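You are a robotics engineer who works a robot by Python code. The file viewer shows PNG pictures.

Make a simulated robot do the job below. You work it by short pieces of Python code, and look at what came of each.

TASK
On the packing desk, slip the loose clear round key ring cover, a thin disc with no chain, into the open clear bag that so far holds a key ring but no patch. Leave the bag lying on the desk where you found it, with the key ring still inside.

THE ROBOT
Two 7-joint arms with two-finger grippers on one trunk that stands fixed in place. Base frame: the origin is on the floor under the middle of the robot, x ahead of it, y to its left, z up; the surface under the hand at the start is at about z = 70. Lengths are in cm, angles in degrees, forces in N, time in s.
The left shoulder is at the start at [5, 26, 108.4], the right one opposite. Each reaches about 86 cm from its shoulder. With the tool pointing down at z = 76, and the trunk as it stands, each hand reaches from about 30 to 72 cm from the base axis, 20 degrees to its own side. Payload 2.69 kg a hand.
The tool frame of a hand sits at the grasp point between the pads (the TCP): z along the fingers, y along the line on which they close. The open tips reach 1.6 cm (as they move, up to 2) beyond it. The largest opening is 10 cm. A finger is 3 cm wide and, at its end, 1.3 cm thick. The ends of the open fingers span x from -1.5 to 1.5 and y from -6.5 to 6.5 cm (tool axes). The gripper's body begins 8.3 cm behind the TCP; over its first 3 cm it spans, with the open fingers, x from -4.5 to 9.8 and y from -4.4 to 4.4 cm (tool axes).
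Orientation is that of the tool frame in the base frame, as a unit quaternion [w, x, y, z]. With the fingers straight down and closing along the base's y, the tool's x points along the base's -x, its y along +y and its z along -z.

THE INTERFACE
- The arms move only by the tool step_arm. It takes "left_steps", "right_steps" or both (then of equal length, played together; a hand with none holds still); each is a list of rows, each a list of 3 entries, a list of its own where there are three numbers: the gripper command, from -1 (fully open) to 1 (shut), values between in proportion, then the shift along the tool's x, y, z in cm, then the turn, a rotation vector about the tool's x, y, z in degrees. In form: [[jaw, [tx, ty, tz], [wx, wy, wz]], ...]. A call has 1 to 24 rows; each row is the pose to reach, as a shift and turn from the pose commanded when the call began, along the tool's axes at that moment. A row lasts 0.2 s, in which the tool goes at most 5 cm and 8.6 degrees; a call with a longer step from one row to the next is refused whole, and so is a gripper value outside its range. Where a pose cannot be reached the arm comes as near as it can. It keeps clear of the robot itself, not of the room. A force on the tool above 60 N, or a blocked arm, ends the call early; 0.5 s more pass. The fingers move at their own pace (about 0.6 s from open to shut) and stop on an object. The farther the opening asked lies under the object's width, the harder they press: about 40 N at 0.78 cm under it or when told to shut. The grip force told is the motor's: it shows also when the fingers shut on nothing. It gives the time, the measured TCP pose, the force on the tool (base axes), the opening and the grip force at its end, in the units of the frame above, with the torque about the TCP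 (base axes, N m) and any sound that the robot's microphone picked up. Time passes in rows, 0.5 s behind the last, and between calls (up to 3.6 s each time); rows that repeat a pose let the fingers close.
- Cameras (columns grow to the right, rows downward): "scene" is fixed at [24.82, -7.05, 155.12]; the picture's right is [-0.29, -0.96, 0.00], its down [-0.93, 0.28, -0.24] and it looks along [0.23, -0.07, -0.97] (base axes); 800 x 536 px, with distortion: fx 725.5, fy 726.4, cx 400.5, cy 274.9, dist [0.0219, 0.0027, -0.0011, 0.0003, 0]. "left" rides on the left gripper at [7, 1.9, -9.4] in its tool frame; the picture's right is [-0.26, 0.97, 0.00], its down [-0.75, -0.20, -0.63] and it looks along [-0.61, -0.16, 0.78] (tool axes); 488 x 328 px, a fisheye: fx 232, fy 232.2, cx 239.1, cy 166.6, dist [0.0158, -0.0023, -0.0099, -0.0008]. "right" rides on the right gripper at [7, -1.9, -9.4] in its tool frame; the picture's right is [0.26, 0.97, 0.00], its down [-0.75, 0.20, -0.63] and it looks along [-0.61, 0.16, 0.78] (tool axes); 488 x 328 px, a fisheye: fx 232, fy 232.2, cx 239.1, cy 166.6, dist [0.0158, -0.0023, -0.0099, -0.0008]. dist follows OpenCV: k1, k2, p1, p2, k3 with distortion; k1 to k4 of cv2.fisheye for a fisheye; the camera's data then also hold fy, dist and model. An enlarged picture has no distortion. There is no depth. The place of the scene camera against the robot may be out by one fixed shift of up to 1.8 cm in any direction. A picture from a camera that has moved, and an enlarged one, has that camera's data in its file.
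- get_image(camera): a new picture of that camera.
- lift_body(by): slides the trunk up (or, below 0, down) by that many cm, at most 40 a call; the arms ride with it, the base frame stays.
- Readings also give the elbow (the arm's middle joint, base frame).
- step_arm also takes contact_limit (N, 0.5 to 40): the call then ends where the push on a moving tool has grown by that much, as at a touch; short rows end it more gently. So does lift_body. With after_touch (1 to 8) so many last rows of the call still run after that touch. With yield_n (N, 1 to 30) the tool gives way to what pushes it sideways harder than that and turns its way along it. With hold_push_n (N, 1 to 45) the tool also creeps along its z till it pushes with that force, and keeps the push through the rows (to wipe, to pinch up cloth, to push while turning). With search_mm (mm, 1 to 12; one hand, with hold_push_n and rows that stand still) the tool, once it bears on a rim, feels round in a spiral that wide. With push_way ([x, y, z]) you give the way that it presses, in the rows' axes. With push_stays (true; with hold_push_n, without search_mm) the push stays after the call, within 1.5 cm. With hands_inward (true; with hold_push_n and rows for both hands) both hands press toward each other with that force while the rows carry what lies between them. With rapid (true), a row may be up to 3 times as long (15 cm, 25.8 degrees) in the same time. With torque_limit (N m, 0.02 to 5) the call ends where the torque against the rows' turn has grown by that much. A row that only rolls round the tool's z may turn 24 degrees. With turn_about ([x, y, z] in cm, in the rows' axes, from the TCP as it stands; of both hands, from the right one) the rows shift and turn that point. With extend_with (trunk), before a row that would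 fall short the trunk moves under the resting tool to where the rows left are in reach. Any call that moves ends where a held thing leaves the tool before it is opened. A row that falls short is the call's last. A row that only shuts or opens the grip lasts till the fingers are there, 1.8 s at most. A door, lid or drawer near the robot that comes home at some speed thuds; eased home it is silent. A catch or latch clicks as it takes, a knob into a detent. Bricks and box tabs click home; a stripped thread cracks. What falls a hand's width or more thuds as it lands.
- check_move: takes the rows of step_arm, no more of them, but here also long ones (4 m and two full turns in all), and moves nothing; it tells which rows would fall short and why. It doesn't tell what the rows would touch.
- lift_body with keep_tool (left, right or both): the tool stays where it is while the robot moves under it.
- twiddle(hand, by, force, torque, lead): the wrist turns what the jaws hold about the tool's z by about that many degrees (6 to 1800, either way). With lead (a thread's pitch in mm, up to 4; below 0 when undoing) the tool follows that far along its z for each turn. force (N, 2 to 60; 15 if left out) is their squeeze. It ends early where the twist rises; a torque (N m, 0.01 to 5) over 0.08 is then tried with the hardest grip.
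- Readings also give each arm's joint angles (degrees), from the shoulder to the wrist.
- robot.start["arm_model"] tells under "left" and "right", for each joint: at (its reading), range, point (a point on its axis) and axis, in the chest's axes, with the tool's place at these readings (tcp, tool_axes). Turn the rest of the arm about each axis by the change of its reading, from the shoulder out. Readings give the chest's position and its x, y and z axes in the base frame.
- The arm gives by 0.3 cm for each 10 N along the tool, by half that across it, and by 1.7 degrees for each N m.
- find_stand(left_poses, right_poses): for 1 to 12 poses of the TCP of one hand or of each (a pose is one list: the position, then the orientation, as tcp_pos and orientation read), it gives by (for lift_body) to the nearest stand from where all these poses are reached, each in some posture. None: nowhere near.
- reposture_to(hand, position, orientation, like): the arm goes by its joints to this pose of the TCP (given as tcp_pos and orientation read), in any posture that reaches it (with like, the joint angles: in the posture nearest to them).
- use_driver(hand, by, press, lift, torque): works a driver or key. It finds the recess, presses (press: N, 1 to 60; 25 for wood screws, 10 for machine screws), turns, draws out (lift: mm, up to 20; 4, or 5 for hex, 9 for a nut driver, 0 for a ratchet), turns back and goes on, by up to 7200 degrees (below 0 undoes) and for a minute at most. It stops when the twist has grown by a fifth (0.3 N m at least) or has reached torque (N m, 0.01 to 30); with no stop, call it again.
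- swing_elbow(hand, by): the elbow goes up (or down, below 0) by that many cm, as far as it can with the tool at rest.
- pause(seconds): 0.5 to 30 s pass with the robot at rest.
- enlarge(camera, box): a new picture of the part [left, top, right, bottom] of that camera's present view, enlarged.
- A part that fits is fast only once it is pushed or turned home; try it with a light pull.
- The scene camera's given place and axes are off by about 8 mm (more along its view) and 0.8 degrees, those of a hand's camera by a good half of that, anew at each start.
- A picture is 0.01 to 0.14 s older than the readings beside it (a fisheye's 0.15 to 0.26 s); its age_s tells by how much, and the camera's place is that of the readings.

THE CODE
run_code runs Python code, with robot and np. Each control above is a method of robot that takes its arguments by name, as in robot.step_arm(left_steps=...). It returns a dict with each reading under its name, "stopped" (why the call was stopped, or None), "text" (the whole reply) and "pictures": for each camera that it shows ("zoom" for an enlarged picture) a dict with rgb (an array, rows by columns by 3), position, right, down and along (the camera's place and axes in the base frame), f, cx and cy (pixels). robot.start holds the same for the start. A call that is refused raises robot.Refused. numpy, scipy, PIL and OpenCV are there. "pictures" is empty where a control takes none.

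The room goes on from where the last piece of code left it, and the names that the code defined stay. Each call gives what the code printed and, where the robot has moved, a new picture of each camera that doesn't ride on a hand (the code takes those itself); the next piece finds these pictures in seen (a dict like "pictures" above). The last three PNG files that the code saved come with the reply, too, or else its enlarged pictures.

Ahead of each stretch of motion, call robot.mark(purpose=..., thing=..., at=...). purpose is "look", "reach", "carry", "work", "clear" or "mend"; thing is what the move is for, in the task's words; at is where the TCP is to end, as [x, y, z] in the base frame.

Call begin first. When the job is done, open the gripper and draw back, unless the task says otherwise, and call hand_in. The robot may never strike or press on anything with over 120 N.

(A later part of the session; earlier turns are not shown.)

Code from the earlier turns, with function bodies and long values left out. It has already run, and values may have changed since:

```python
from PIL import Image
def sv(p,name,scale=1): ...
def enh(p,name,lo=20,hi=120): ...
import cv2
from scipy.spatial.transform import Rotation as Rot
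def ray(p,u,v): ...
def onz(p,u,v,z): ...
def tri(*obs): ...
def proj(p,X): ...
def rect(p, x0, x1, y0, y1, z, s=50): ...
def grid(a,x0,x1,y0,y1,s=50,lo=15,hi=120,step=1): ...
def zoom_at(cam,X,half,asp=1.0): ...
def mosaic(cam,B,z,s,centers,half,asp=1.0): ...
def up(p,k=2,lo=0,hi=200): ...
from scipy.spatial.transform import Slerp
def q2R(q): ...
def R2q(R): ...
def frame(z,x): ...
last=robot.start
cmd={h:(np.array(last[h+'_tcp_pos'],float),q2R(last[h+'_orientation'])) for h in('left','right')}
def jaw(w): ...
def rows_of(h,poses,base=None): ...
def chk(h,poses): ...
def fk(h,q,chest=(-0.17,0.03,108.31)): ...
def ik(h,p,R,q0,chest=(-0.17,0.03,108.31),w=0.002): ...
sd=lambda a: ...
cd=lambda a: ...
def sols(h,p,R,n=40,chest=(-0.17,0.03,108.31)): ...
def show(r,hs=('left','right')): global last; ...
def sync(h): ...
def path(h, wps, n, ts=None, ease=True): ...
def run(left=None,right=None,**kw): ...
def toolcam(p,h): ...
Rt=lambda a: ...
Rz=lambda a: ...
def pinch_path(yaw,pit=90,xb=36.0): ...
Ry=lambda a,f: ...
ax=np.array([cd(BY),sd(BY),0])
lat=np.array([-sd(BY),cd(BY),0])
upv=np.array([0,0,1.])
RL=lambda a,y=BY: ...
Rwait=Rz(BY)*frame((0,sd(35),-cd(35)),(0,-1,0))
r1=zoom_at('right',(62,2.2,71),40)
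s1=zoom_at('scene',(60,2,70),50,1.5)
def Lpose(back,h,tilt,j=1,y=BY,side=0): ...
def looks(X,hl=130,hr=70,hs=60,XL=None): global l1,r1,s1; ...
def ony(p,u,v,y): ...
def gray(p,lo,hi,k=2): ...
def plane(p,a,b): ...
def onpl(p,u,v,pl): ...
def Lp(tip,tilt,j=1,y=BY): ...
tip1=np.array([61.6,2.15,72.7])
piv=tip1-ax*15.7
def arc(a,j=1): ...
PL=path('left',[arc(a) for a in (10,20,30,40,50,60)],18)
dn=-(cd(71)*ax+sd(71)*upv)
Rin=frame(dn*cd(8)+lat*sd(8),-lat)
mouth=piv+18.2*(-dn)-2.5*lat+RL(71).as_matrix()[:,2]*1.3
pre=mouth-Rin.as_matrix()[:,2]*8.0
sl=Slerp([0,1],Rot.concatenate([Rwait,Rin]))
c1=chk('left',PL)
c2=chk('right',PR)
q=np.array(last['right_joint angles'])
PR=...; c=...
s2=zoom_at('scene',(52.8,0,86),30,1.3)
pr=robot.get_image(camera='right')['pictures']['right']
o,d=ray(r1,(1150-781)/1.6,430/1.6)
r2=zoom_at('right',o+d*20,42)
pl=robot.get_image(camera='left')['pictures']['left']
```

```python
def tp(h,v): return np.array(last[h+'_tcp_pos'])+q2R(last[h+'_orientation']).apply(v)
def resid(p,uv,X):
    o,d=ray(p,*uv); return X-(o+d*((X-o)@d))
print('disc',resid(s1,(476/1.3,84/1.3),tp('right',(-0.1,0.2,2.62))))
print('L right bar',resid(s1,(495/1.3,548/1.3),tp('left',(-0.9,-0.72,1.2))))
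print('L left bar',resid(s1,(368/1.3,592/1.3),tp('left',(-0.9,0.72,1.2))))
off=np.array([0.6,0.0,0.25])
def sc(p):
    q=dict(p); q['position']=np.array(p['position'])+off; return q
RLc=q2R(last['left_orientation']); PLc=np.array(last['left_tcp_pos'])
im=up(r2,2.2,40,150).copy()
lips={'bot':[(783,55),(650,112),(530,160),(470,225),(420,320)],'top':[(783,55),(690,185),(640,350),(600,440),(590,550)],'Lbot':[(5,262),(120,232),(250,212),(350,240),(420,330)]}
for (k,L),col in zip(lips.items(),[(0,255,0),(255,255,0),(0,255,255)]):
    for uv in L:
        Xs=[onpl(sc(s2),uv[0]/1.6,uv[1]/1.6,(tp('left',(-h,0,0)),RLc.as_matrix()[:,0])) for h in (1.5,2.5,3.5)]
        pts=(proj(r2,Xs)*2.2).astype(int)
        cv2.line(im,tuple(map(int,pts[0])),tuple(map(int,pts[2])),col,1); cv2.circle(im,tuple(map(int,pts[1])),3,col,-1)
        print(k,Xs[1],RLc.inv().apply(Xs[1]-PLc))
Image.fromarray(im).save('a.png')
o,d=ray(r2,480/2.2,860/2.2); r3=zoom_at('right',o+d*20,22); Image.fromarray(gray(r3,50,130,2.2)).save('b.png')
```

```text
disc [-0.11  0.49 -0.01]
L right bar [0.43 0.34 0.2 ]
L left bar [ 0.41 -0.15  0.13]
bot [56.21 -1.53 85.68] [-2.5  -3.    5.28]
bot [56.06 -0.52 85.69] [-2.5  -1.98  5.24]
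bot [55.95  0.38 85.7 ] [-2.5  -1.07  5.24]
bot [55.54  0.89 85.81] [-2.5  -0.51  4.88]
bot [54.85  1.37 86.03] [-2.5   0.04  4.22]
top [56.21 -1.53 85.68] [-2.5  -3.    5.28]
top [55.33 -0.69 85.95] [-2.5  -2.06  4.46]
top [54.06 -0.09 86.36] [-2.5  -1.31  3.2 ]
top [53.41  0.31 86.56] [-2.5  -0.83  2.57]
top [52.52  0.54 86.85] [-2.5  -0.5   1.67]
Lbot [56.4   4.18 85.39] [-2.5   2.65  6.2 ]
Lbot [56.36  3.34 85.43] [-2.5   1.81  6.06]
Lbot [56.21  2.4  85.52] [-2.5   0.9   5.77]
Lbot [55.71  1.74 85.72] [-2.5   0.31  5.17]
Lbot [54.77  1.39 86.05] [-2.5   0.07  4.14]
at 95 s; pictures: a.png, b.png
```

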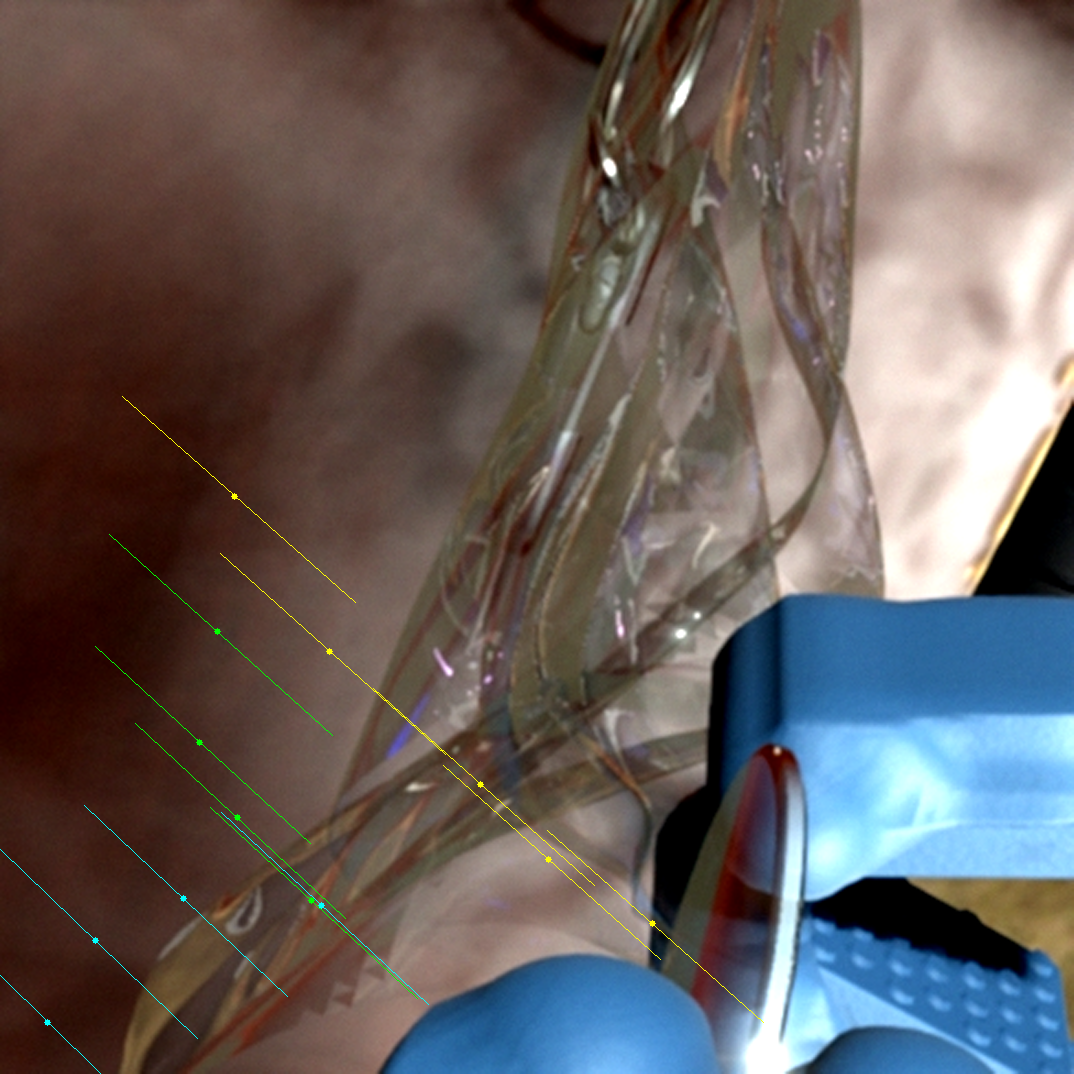

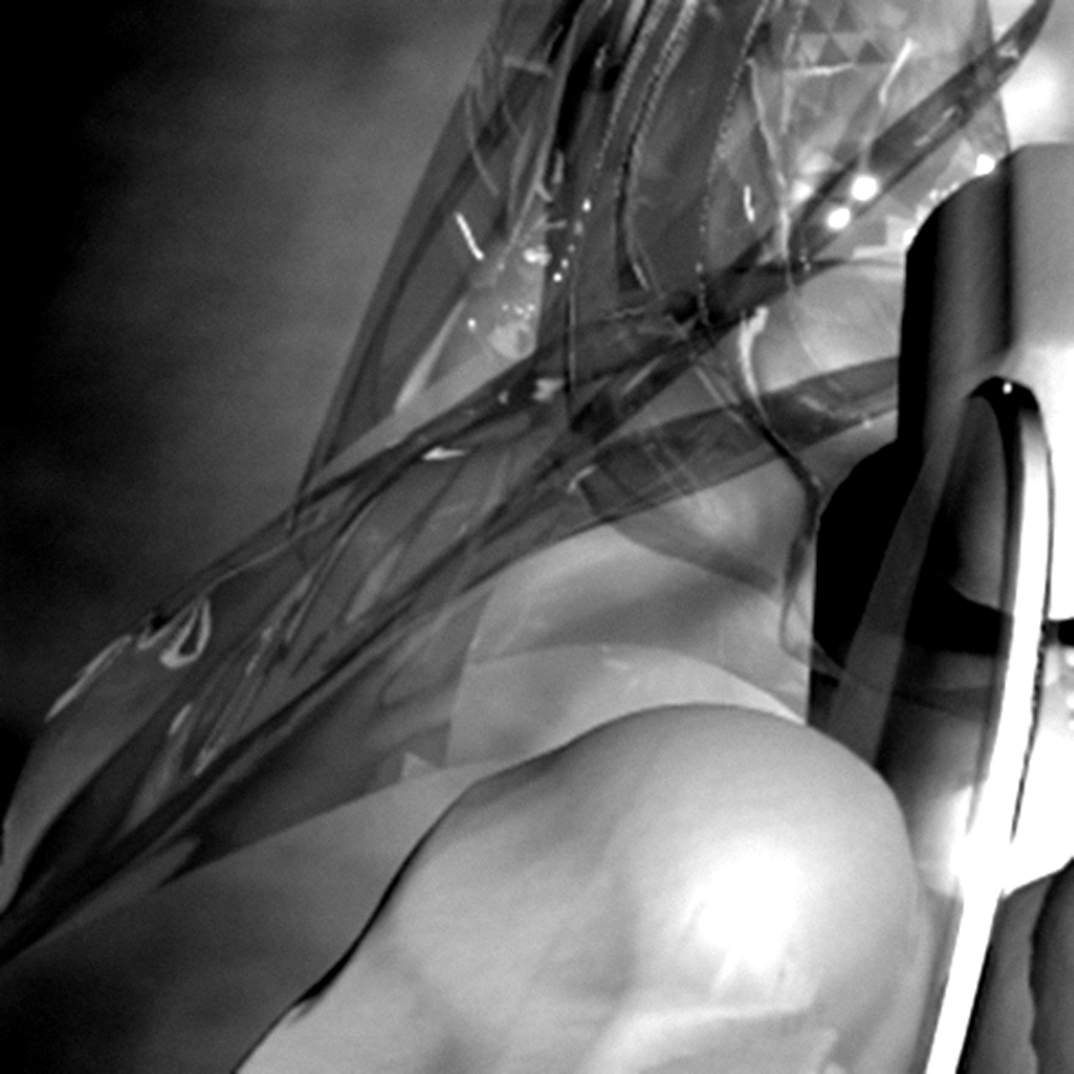

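```python
l2=zoom_at('left',tp('left',(-3.2,-2.6,4.4)),40); 
a=l2['rgb'].astype(np.float32).mean(2); a=np.log(a+8); hp=cv2.GaussianBlur(a,(0,0),1.0)-cv2.GaussianBlur(a,(0,0),12)
im=np.clip(128+hp*900,0,255).astype(np.uint8); im=cv2.resize(im,None,fx=1.6,fy=1.6); im=np.repeat(im[...,None],3,2).copy()
off=np.array([0.42,0.1,0.17])
Xs=[onpl(sc(s2),783/1.6,55/1.6,(tp('left',(-h,0,0)),RLc.as_matrix()[:,0])) for h in (2,3,4,5)]
for q in (proj(l2,Xs)*1.6).astype(int): cv2.circle(im,tuple(map(int,q)),3,(255,0,0),-1)
print(proj(l2,Xs)*1.6); print(proj(r2,Xs)*2.2)
Image.fromarray(np.hstack([up(l2,1.6,20,200),im])).save('a.png')
r4=zoom_at('right',Xs[2],14); Image.fromarray(up(r4,2,40,150)).save('b.png'); print(proj(r4,Xs)*2)
print('left bar end in right cam',proj(r2,[tp('left',(-0.9,-0.72,1.2)),tp('left',(0.9,-0.72,1.2))])*2.2)
```

```text
[[336.03 206.42]
 [362.45 372.21]
 [389.2  540.11]
 [416.3  710.15]]
[[211.93 471.62]
 [328.45 574.69]
 [452.77 684.66]
 [585.7  802.24]]
[[165.66 205.87]
 [330.09 351.29]
 [505.53 506.44]
 [693.11 672.33]]
left bar end in right cam [[722.95 799.71]
 [726.64 683.18]]
at 101 s; pictures: a.png, b.png
```

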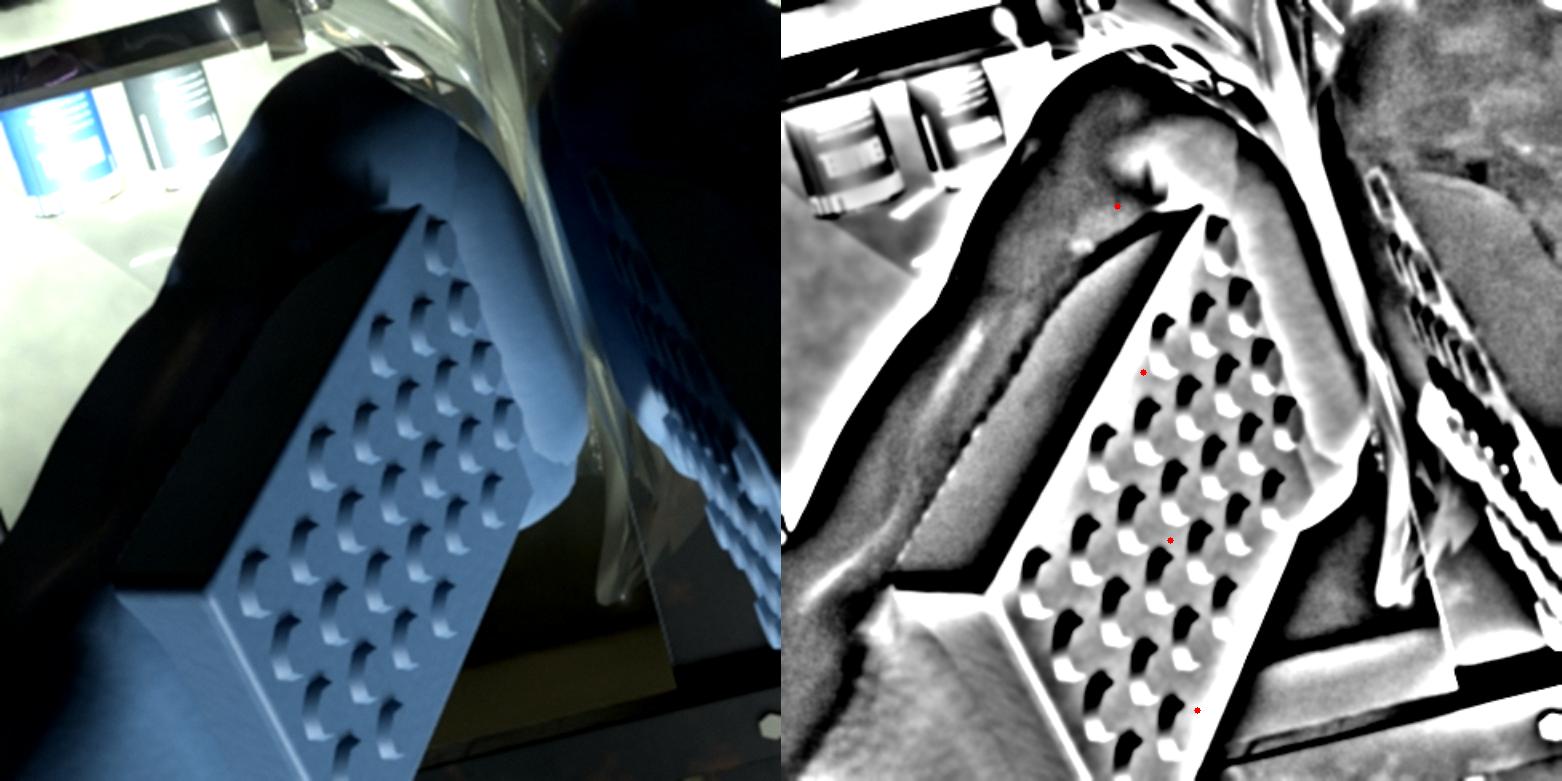

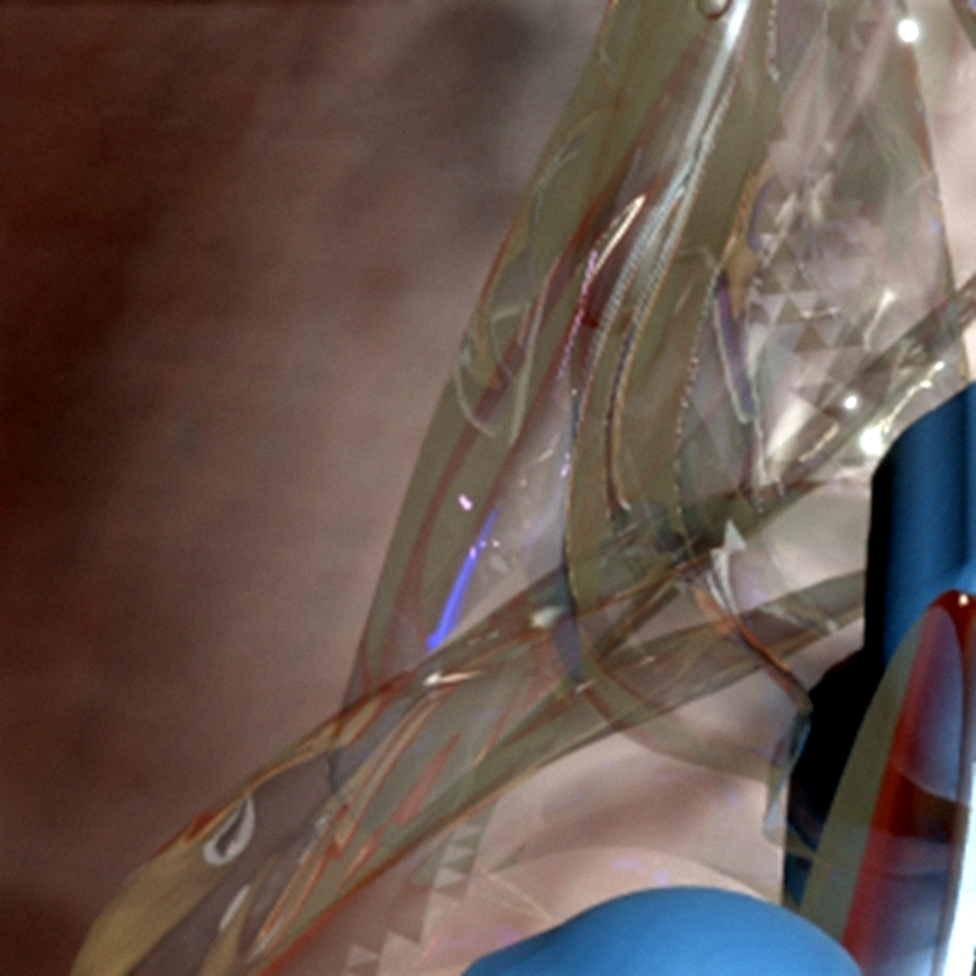

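```python
for k,L,hs in [('bot',lips['bot'],(3.0,2.9,2.8,2.7,2.6)),('top',lips['top'],(3.0,2.85,2.65,2.55,2.45)),('entry',[(548,300)],(2.7,))]:
    for uv,h in zip(L,hs):
        X=onpl(sc(s2),uv[0]/1.6,uv[1]/1.6,(tp('left',(-h,0,0)),RLc.as_matrix()[:,0])); print(k,X,RLc.inv().apply(X-PLc))
entry=X.copy()
xl,yl,zl=RLc.as_matrix().T
u=cd(33)*zl-sd(33)*yl; n=cd(33)*yl+sd(33)*zl; dd=cd(4)*xl-sd(4)*n
Rins=frame(cd(12)*dd+sd(12)*u,u); print(Rins.as_matrix().T)
dc=np.array([-0.1,0.15,2.62]); delta=np.array([0.45,-0.35,0.1])
def rpose(center,j=1,R=None):
    R=R or Rins
    return (np.array(center)-delta-R.apply(dc),R,j)
w=rpose(entry-dd*(2.03+1.0))
PR=path('right',[w],11)
c=chk('right',PR+[rpose(entry+dd*0.6)]); print(w[0])
if 'short' not in c['text']:
    robot.mark(purpose='carry',thing='loose clear round key ring cover',at=[float(a) for a in rpose(entry+dd*0.5)[0]])
    r=run(right=PR)
    def look2():
        global s2,r2,l2
        s2=zoom_at('scene',entry+[-0.6,0,0.3],36,1.3); Image.fromarray(up(s2,1.6,20,110)).save('a.png')
        r2=zoom_at('right',entry,55); Image.fromarray(up(r2,2.2,20,170)).save('b.png')
        l2=zoom_at('left',entry,75); Image.fromarray(up(l2,2,0,200)).save('c.png')
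    look2()
```

```text
bot [55.68 -1.5  86.39] [-3.   -2.9   4.56]
bot [55.58 -0.49 86.28] [-2.9  -1.89  4.62]
bot [55.53  0.42 86.15] [-2.8  -0.98  4.71]
bot [55.18  0.94 86.14] [-2.7  -0.42  4.44]
bot [54.55  1.44 86.23] [-2.6   0.15  3.88]
top [55.68 -1.5  86.39] [-3.   -2.9   4.56]
top [54.89 -0.64 86.47] [-2.85 -1.96  3.88]
top [53.73 -0.03 86.62] [-2.65 -1.21  2.82]
top [53.14  0.39 86.7 ] [-2.55 -0.73  2.28]
top [52.31  0.63 86.87] [-2.45 -0.39  1.47]
entry [54.35  0.52 86.44] [-2.7  -0.74  3.52]
[[ 0.91 -0.41 -0.07]
 [-0.39 -0.89  0.24]
 [-0.16 -0.19 -0.97]]
every row is in reach
[55.54  1.77 91.66]
Traceback (most recent call last):
  File "code39", line 18, in <module>
    r=run(right=PR)
  File "code13", line 19, in run
    r=robot.step_arm(**a,**kw); hs=[h for h,P in(('left',left),('right',right)) if P]; show(r,hs)
Refused: row 6 steps farther than a row can; nothing moved
at 106 s; pictures: scene
```

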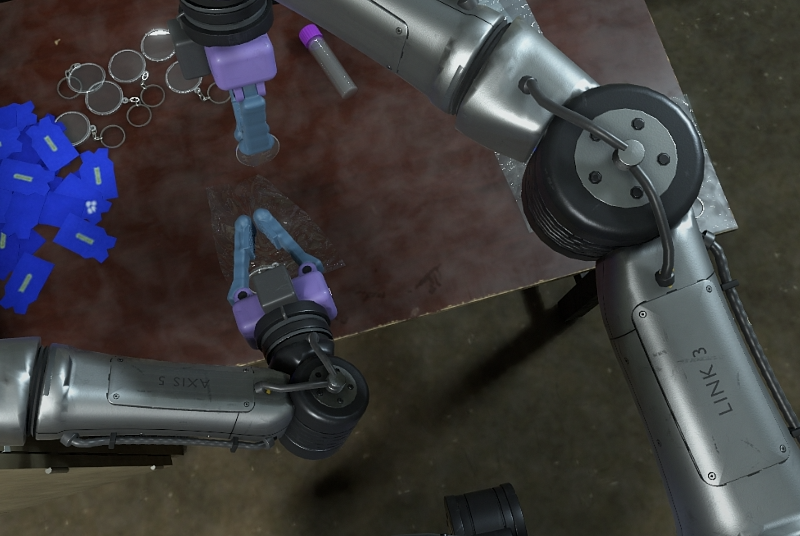

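```python
def look2():
    global s2,r2,l2
    s2=zoom_at('scene',entry+[-0.6,0,0.3],36,1.3); Image.fromarray(up(s2,1.6,20,110)).save('a.png')
    r2=zoom_at('right',entry,55); Image.fromarray(up(r2,2.2,20,170)).save('b.png')
    l2=zoom_at('left',entry,75); Image.fromarray(up(l2,2,0,200)).save('c.png')
r=run(right=path('right',[w],13))
look2()
```

```text
t 112.8 stopped None
right [55.62, 1.88, 91.81] z [-0.16 -0.19 -0.97] F [-0.1, -0.8, -0.4] w 0.14 g 35.9 q [96.4, -11.9, -98.0, 38.3, 101.1, -103.7, -106.0]
["right joints allow a turn about the tool's z of: [280.0, -60.0]", 'chest position: [0.08, -0.05, 108.42]']
at 117 s; pictures: scene, a.png, b.png, c.png
```

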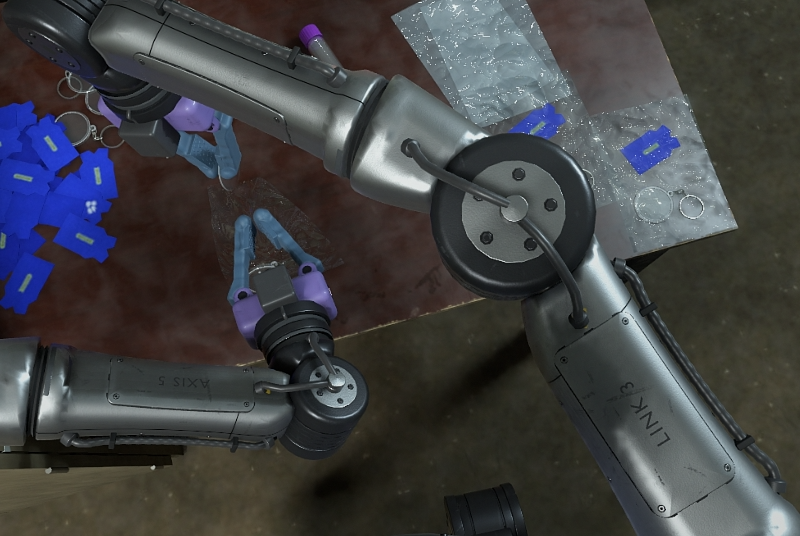

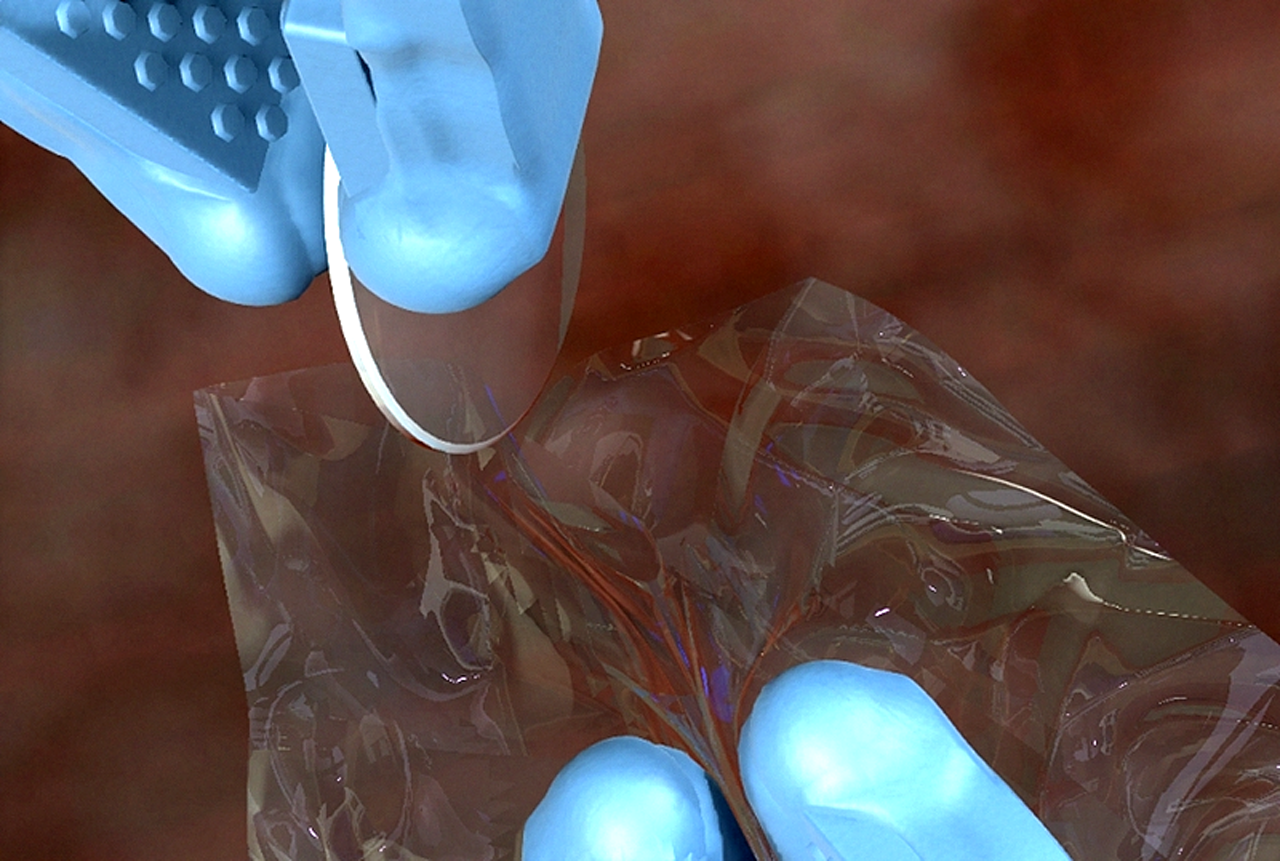

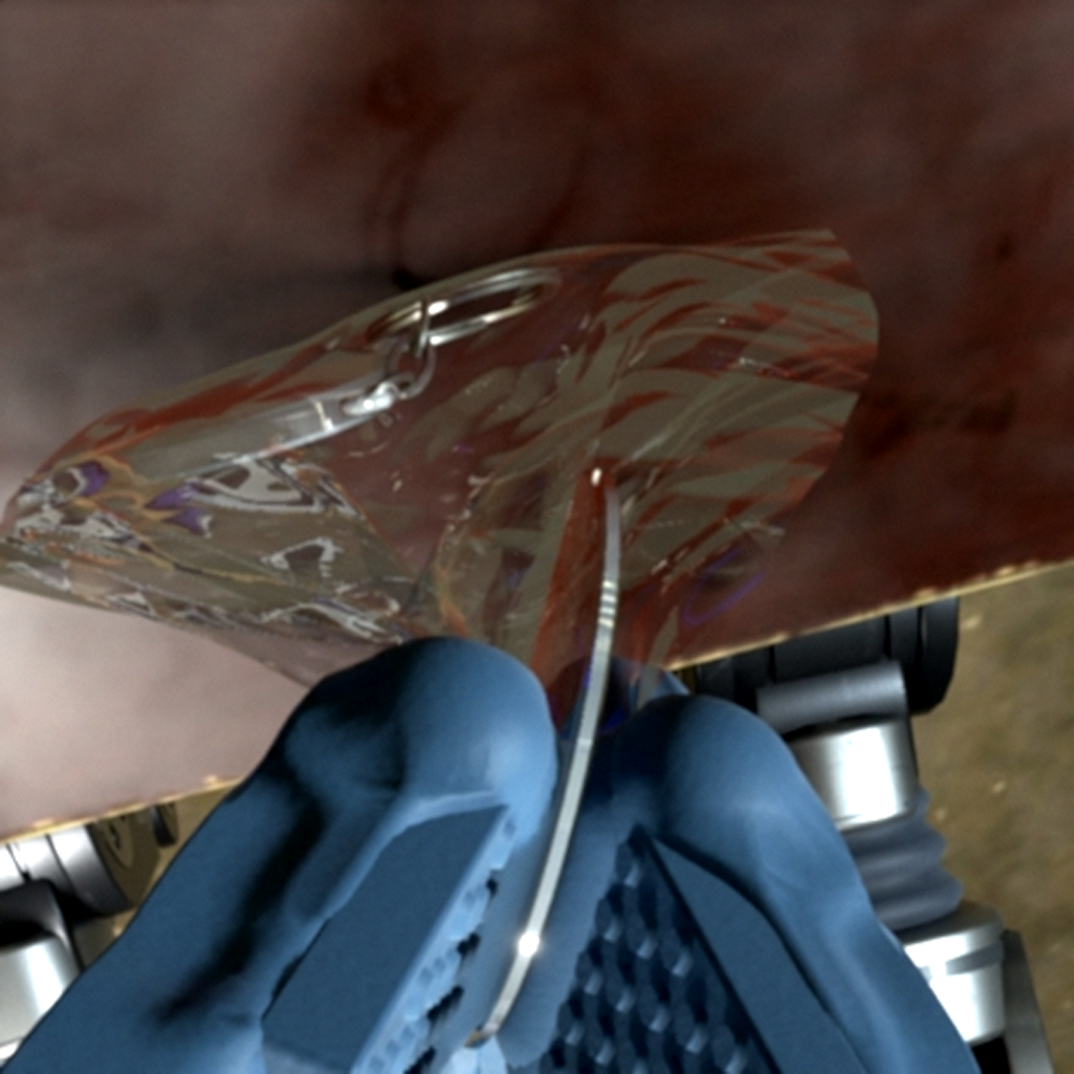

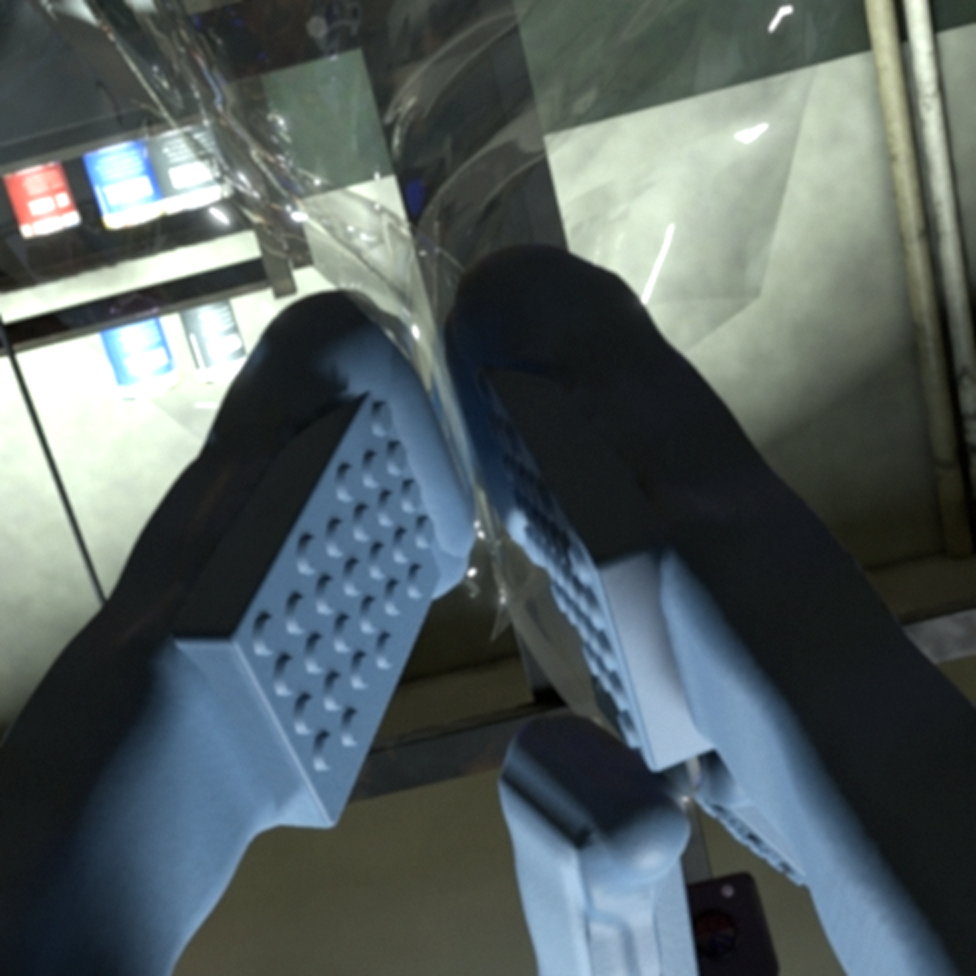

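```python
look2()
Dc=tp('right',dc); res=resid(sc(s2),(455/1.6,205/1.6),Dc); print('disc believed',Dc,'resid',res)
Dt=Dc-res
track=[Dt+dd*(2.03+t) for t in (0,0.5,1.0,1.5,2.0)]
im=up(s2,1.6,25,95).copy()
for q in (proj(sc(s2),track)*1.6).astype(int): cv2.circle(im,tuple(map(int,q)),3,(0,255,0),-1)
Image.fromarray(im).save('a.png'); print([RLc.inv().apply(t-PLc) for t in track])
r3=zoom_at('right',Dc+dd*3+u*0.8,28); im=up(r3,2.2,25,110).copy()
for q in (proj(r3,[Dc+dd*(2.03+t) for t in (0,0.5,1.0,1.5,2.0)])*2.2).astype(int): cv2.circle(im,tuple(map(int,q)),3,(0,255,0),-1)
Image.fromarray(im).save('b.png')
print(robot.get_image(camera='left')['text'])
```

```text
disc believed [55.05  1.29 89.32] resid [-0.36 -0.07 -0.18]
[array([-3.93, -0.16,  3.54]), array([-3.44, -0.18,  3.52]), array([-2.94, -0.21,  3.5 ]), array([-2.44, -0.24,  3.49]), array([-1.94, -0.27,  3.47])]
taken
at 128 s; pictures: c.png, a.png, b.png
```

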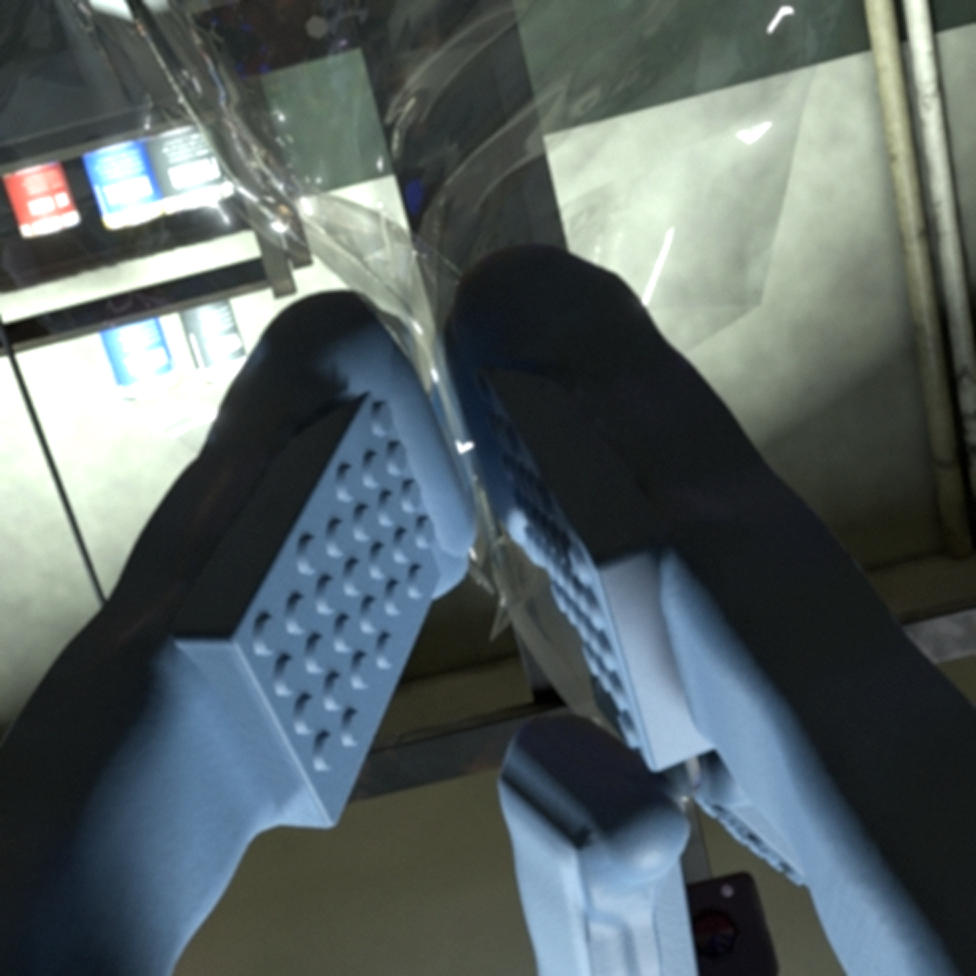

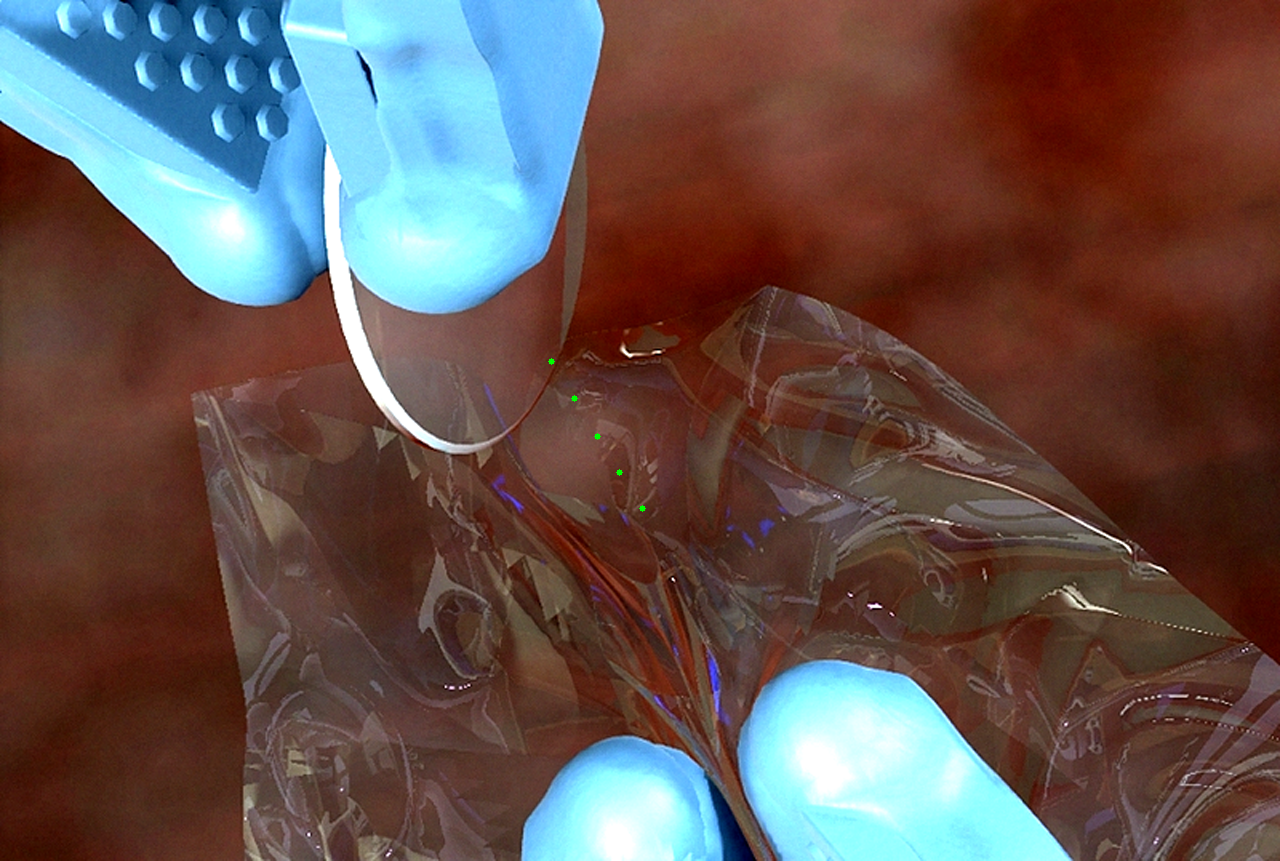

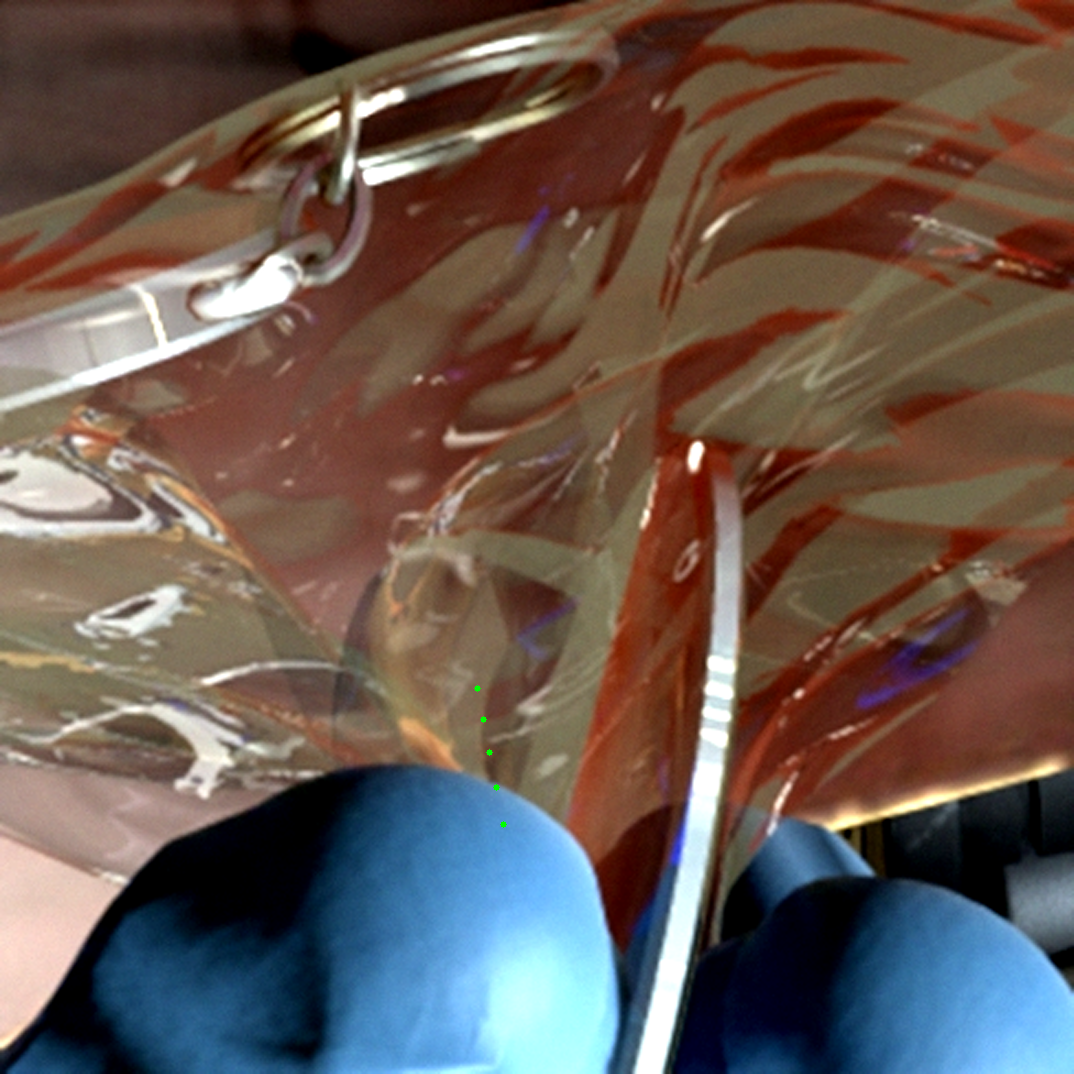

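```python
p0=cmd['right'][0].copy()
robot.mark(purpose='work',thing='loose clear round key ring cover',at=[float(a) for a in p0+dd*3.8-n*0.4])
r=run(right=path('right',[(p0+dd*1.6-n*0.05,Rins,1),(p0+dd*3.0-n*0.35+u*0.1,Rins,1)],9))
look2()
```

```text
t 130.9 stopped None
right [54.53, 1.21, 88.83] z [-0.16 -0.19 -0.97] F [0.3, -0.5, 0.2] w 0.14 g 34.9 q [94.1, -8.1, -98.2, 46.1, 99.8, -101.1, -101.9]
["right joints allow a turn about the tool's z of: [280.0, -70.0]", 'chest position: [0.08, -0.05, 108.42]']
at 132 s; pictures: scene, a.png, b.png, c.png
```

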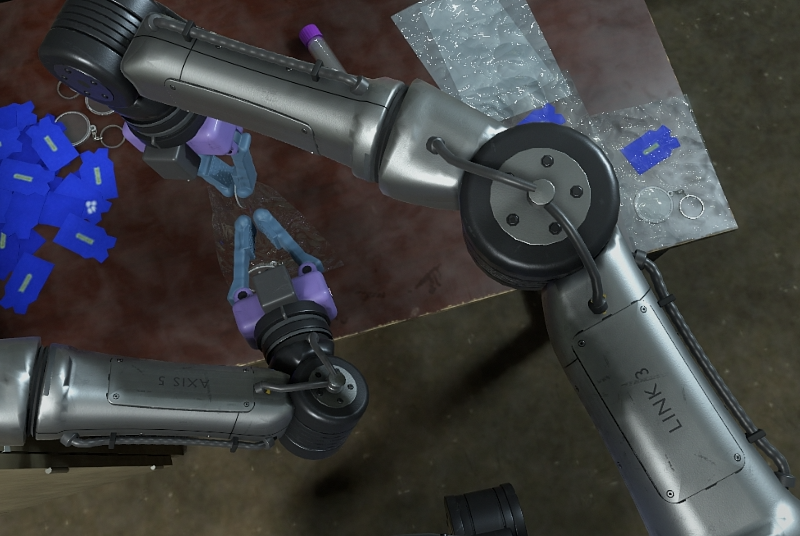

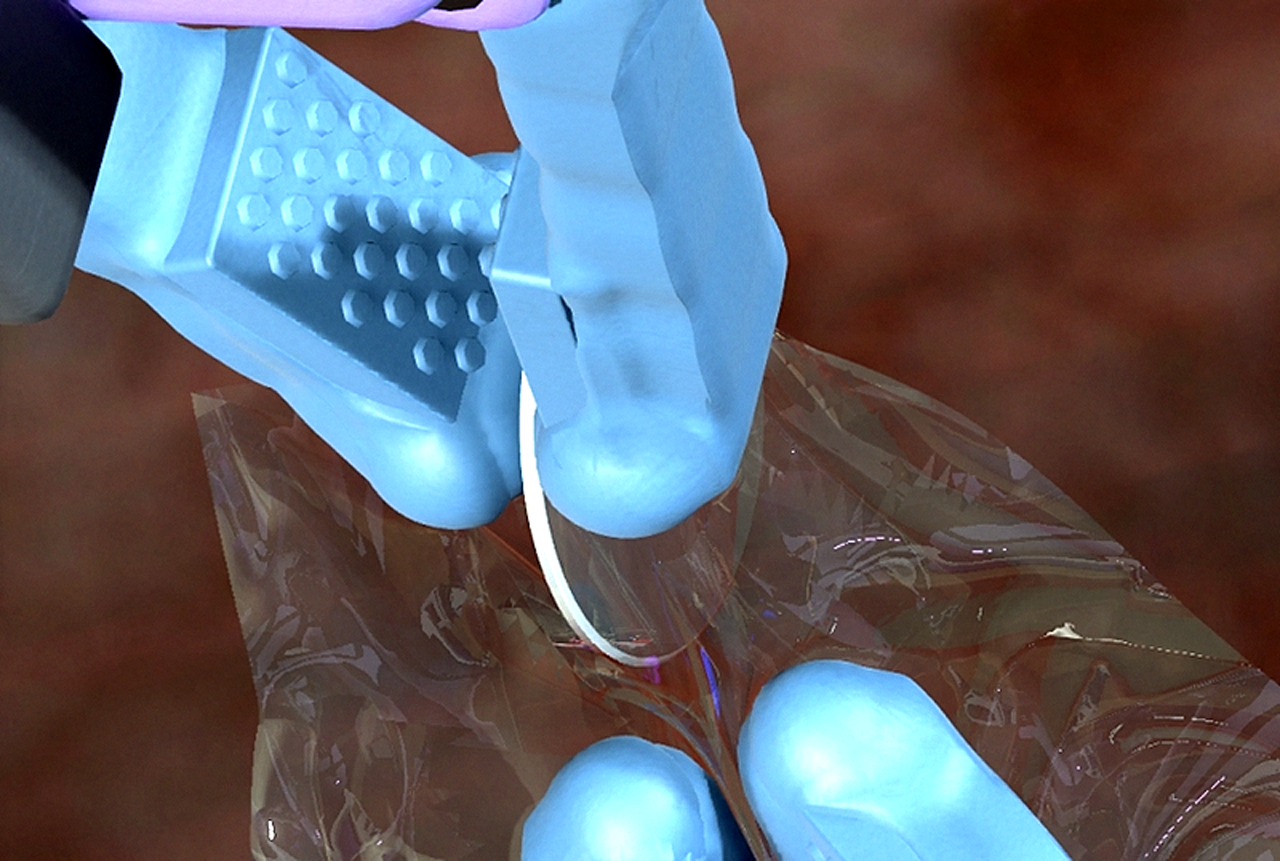

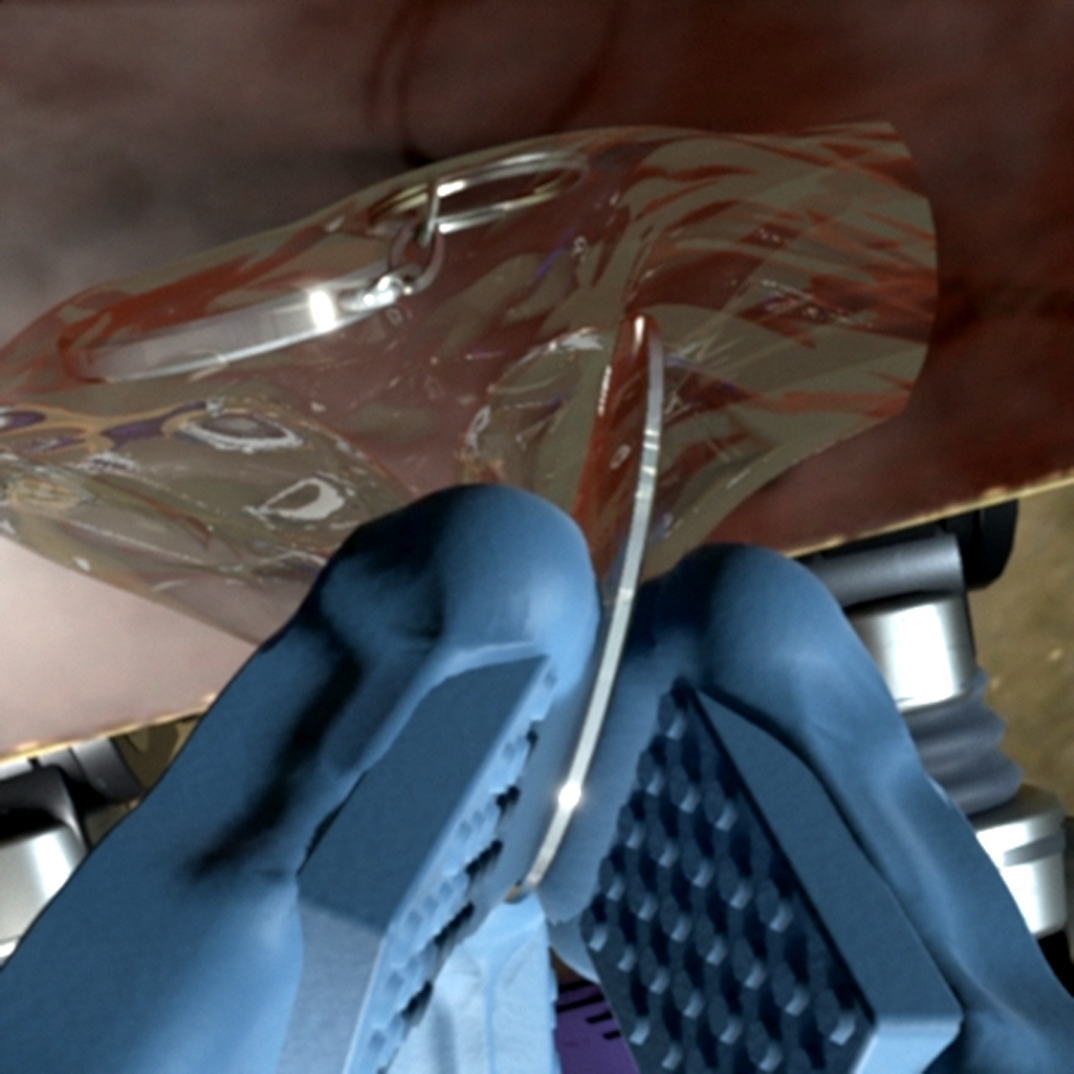

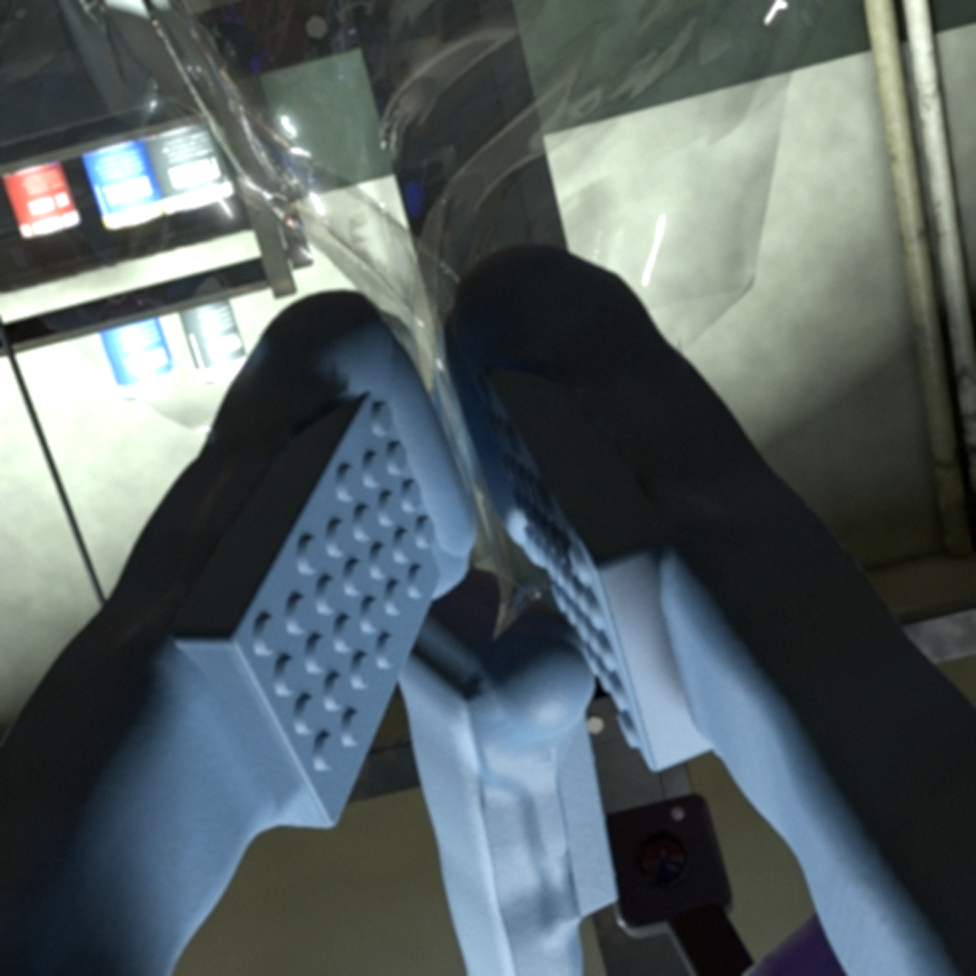

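```python
Dc=tp('right',dc); res=resid(sc(s2),(648/1.6,425/1.6),Dc); Dt=Dc-res; print(res,[RLc.inv().apply(t-PLc) for t in (Dt,Dt-2.03*u,Dt+2.03*u,Dt+2.03*dd)])
s3=zoom_at('scene',Dt-off+dd*0.8,20,1.2); Image.fromarray(up(s3,1.8,25,110)).save('a.png')
r3=zoom_at('right',Dc+dd*1.0+u*1.2,24); Image.fromarray(up(r3,2.2,30,110)).save('b.png')
l3=robot.enlarge(camera='left',box=[90,60,250,200])['pictures']['zoom']; Image.fromarray(up(l3,2,0,255)).save('c.png')
```

```text
[-0.43 -0.02 -0.19] [array([-2.79, -0.63,  3.54]), array([-2.79,  0.47,  1.84]), array([-2.79, -1.74,  5.24]), array([-0.77, -0.75,  3.46])]
at 132 s; pictures: a.png, b.png, c.png
```

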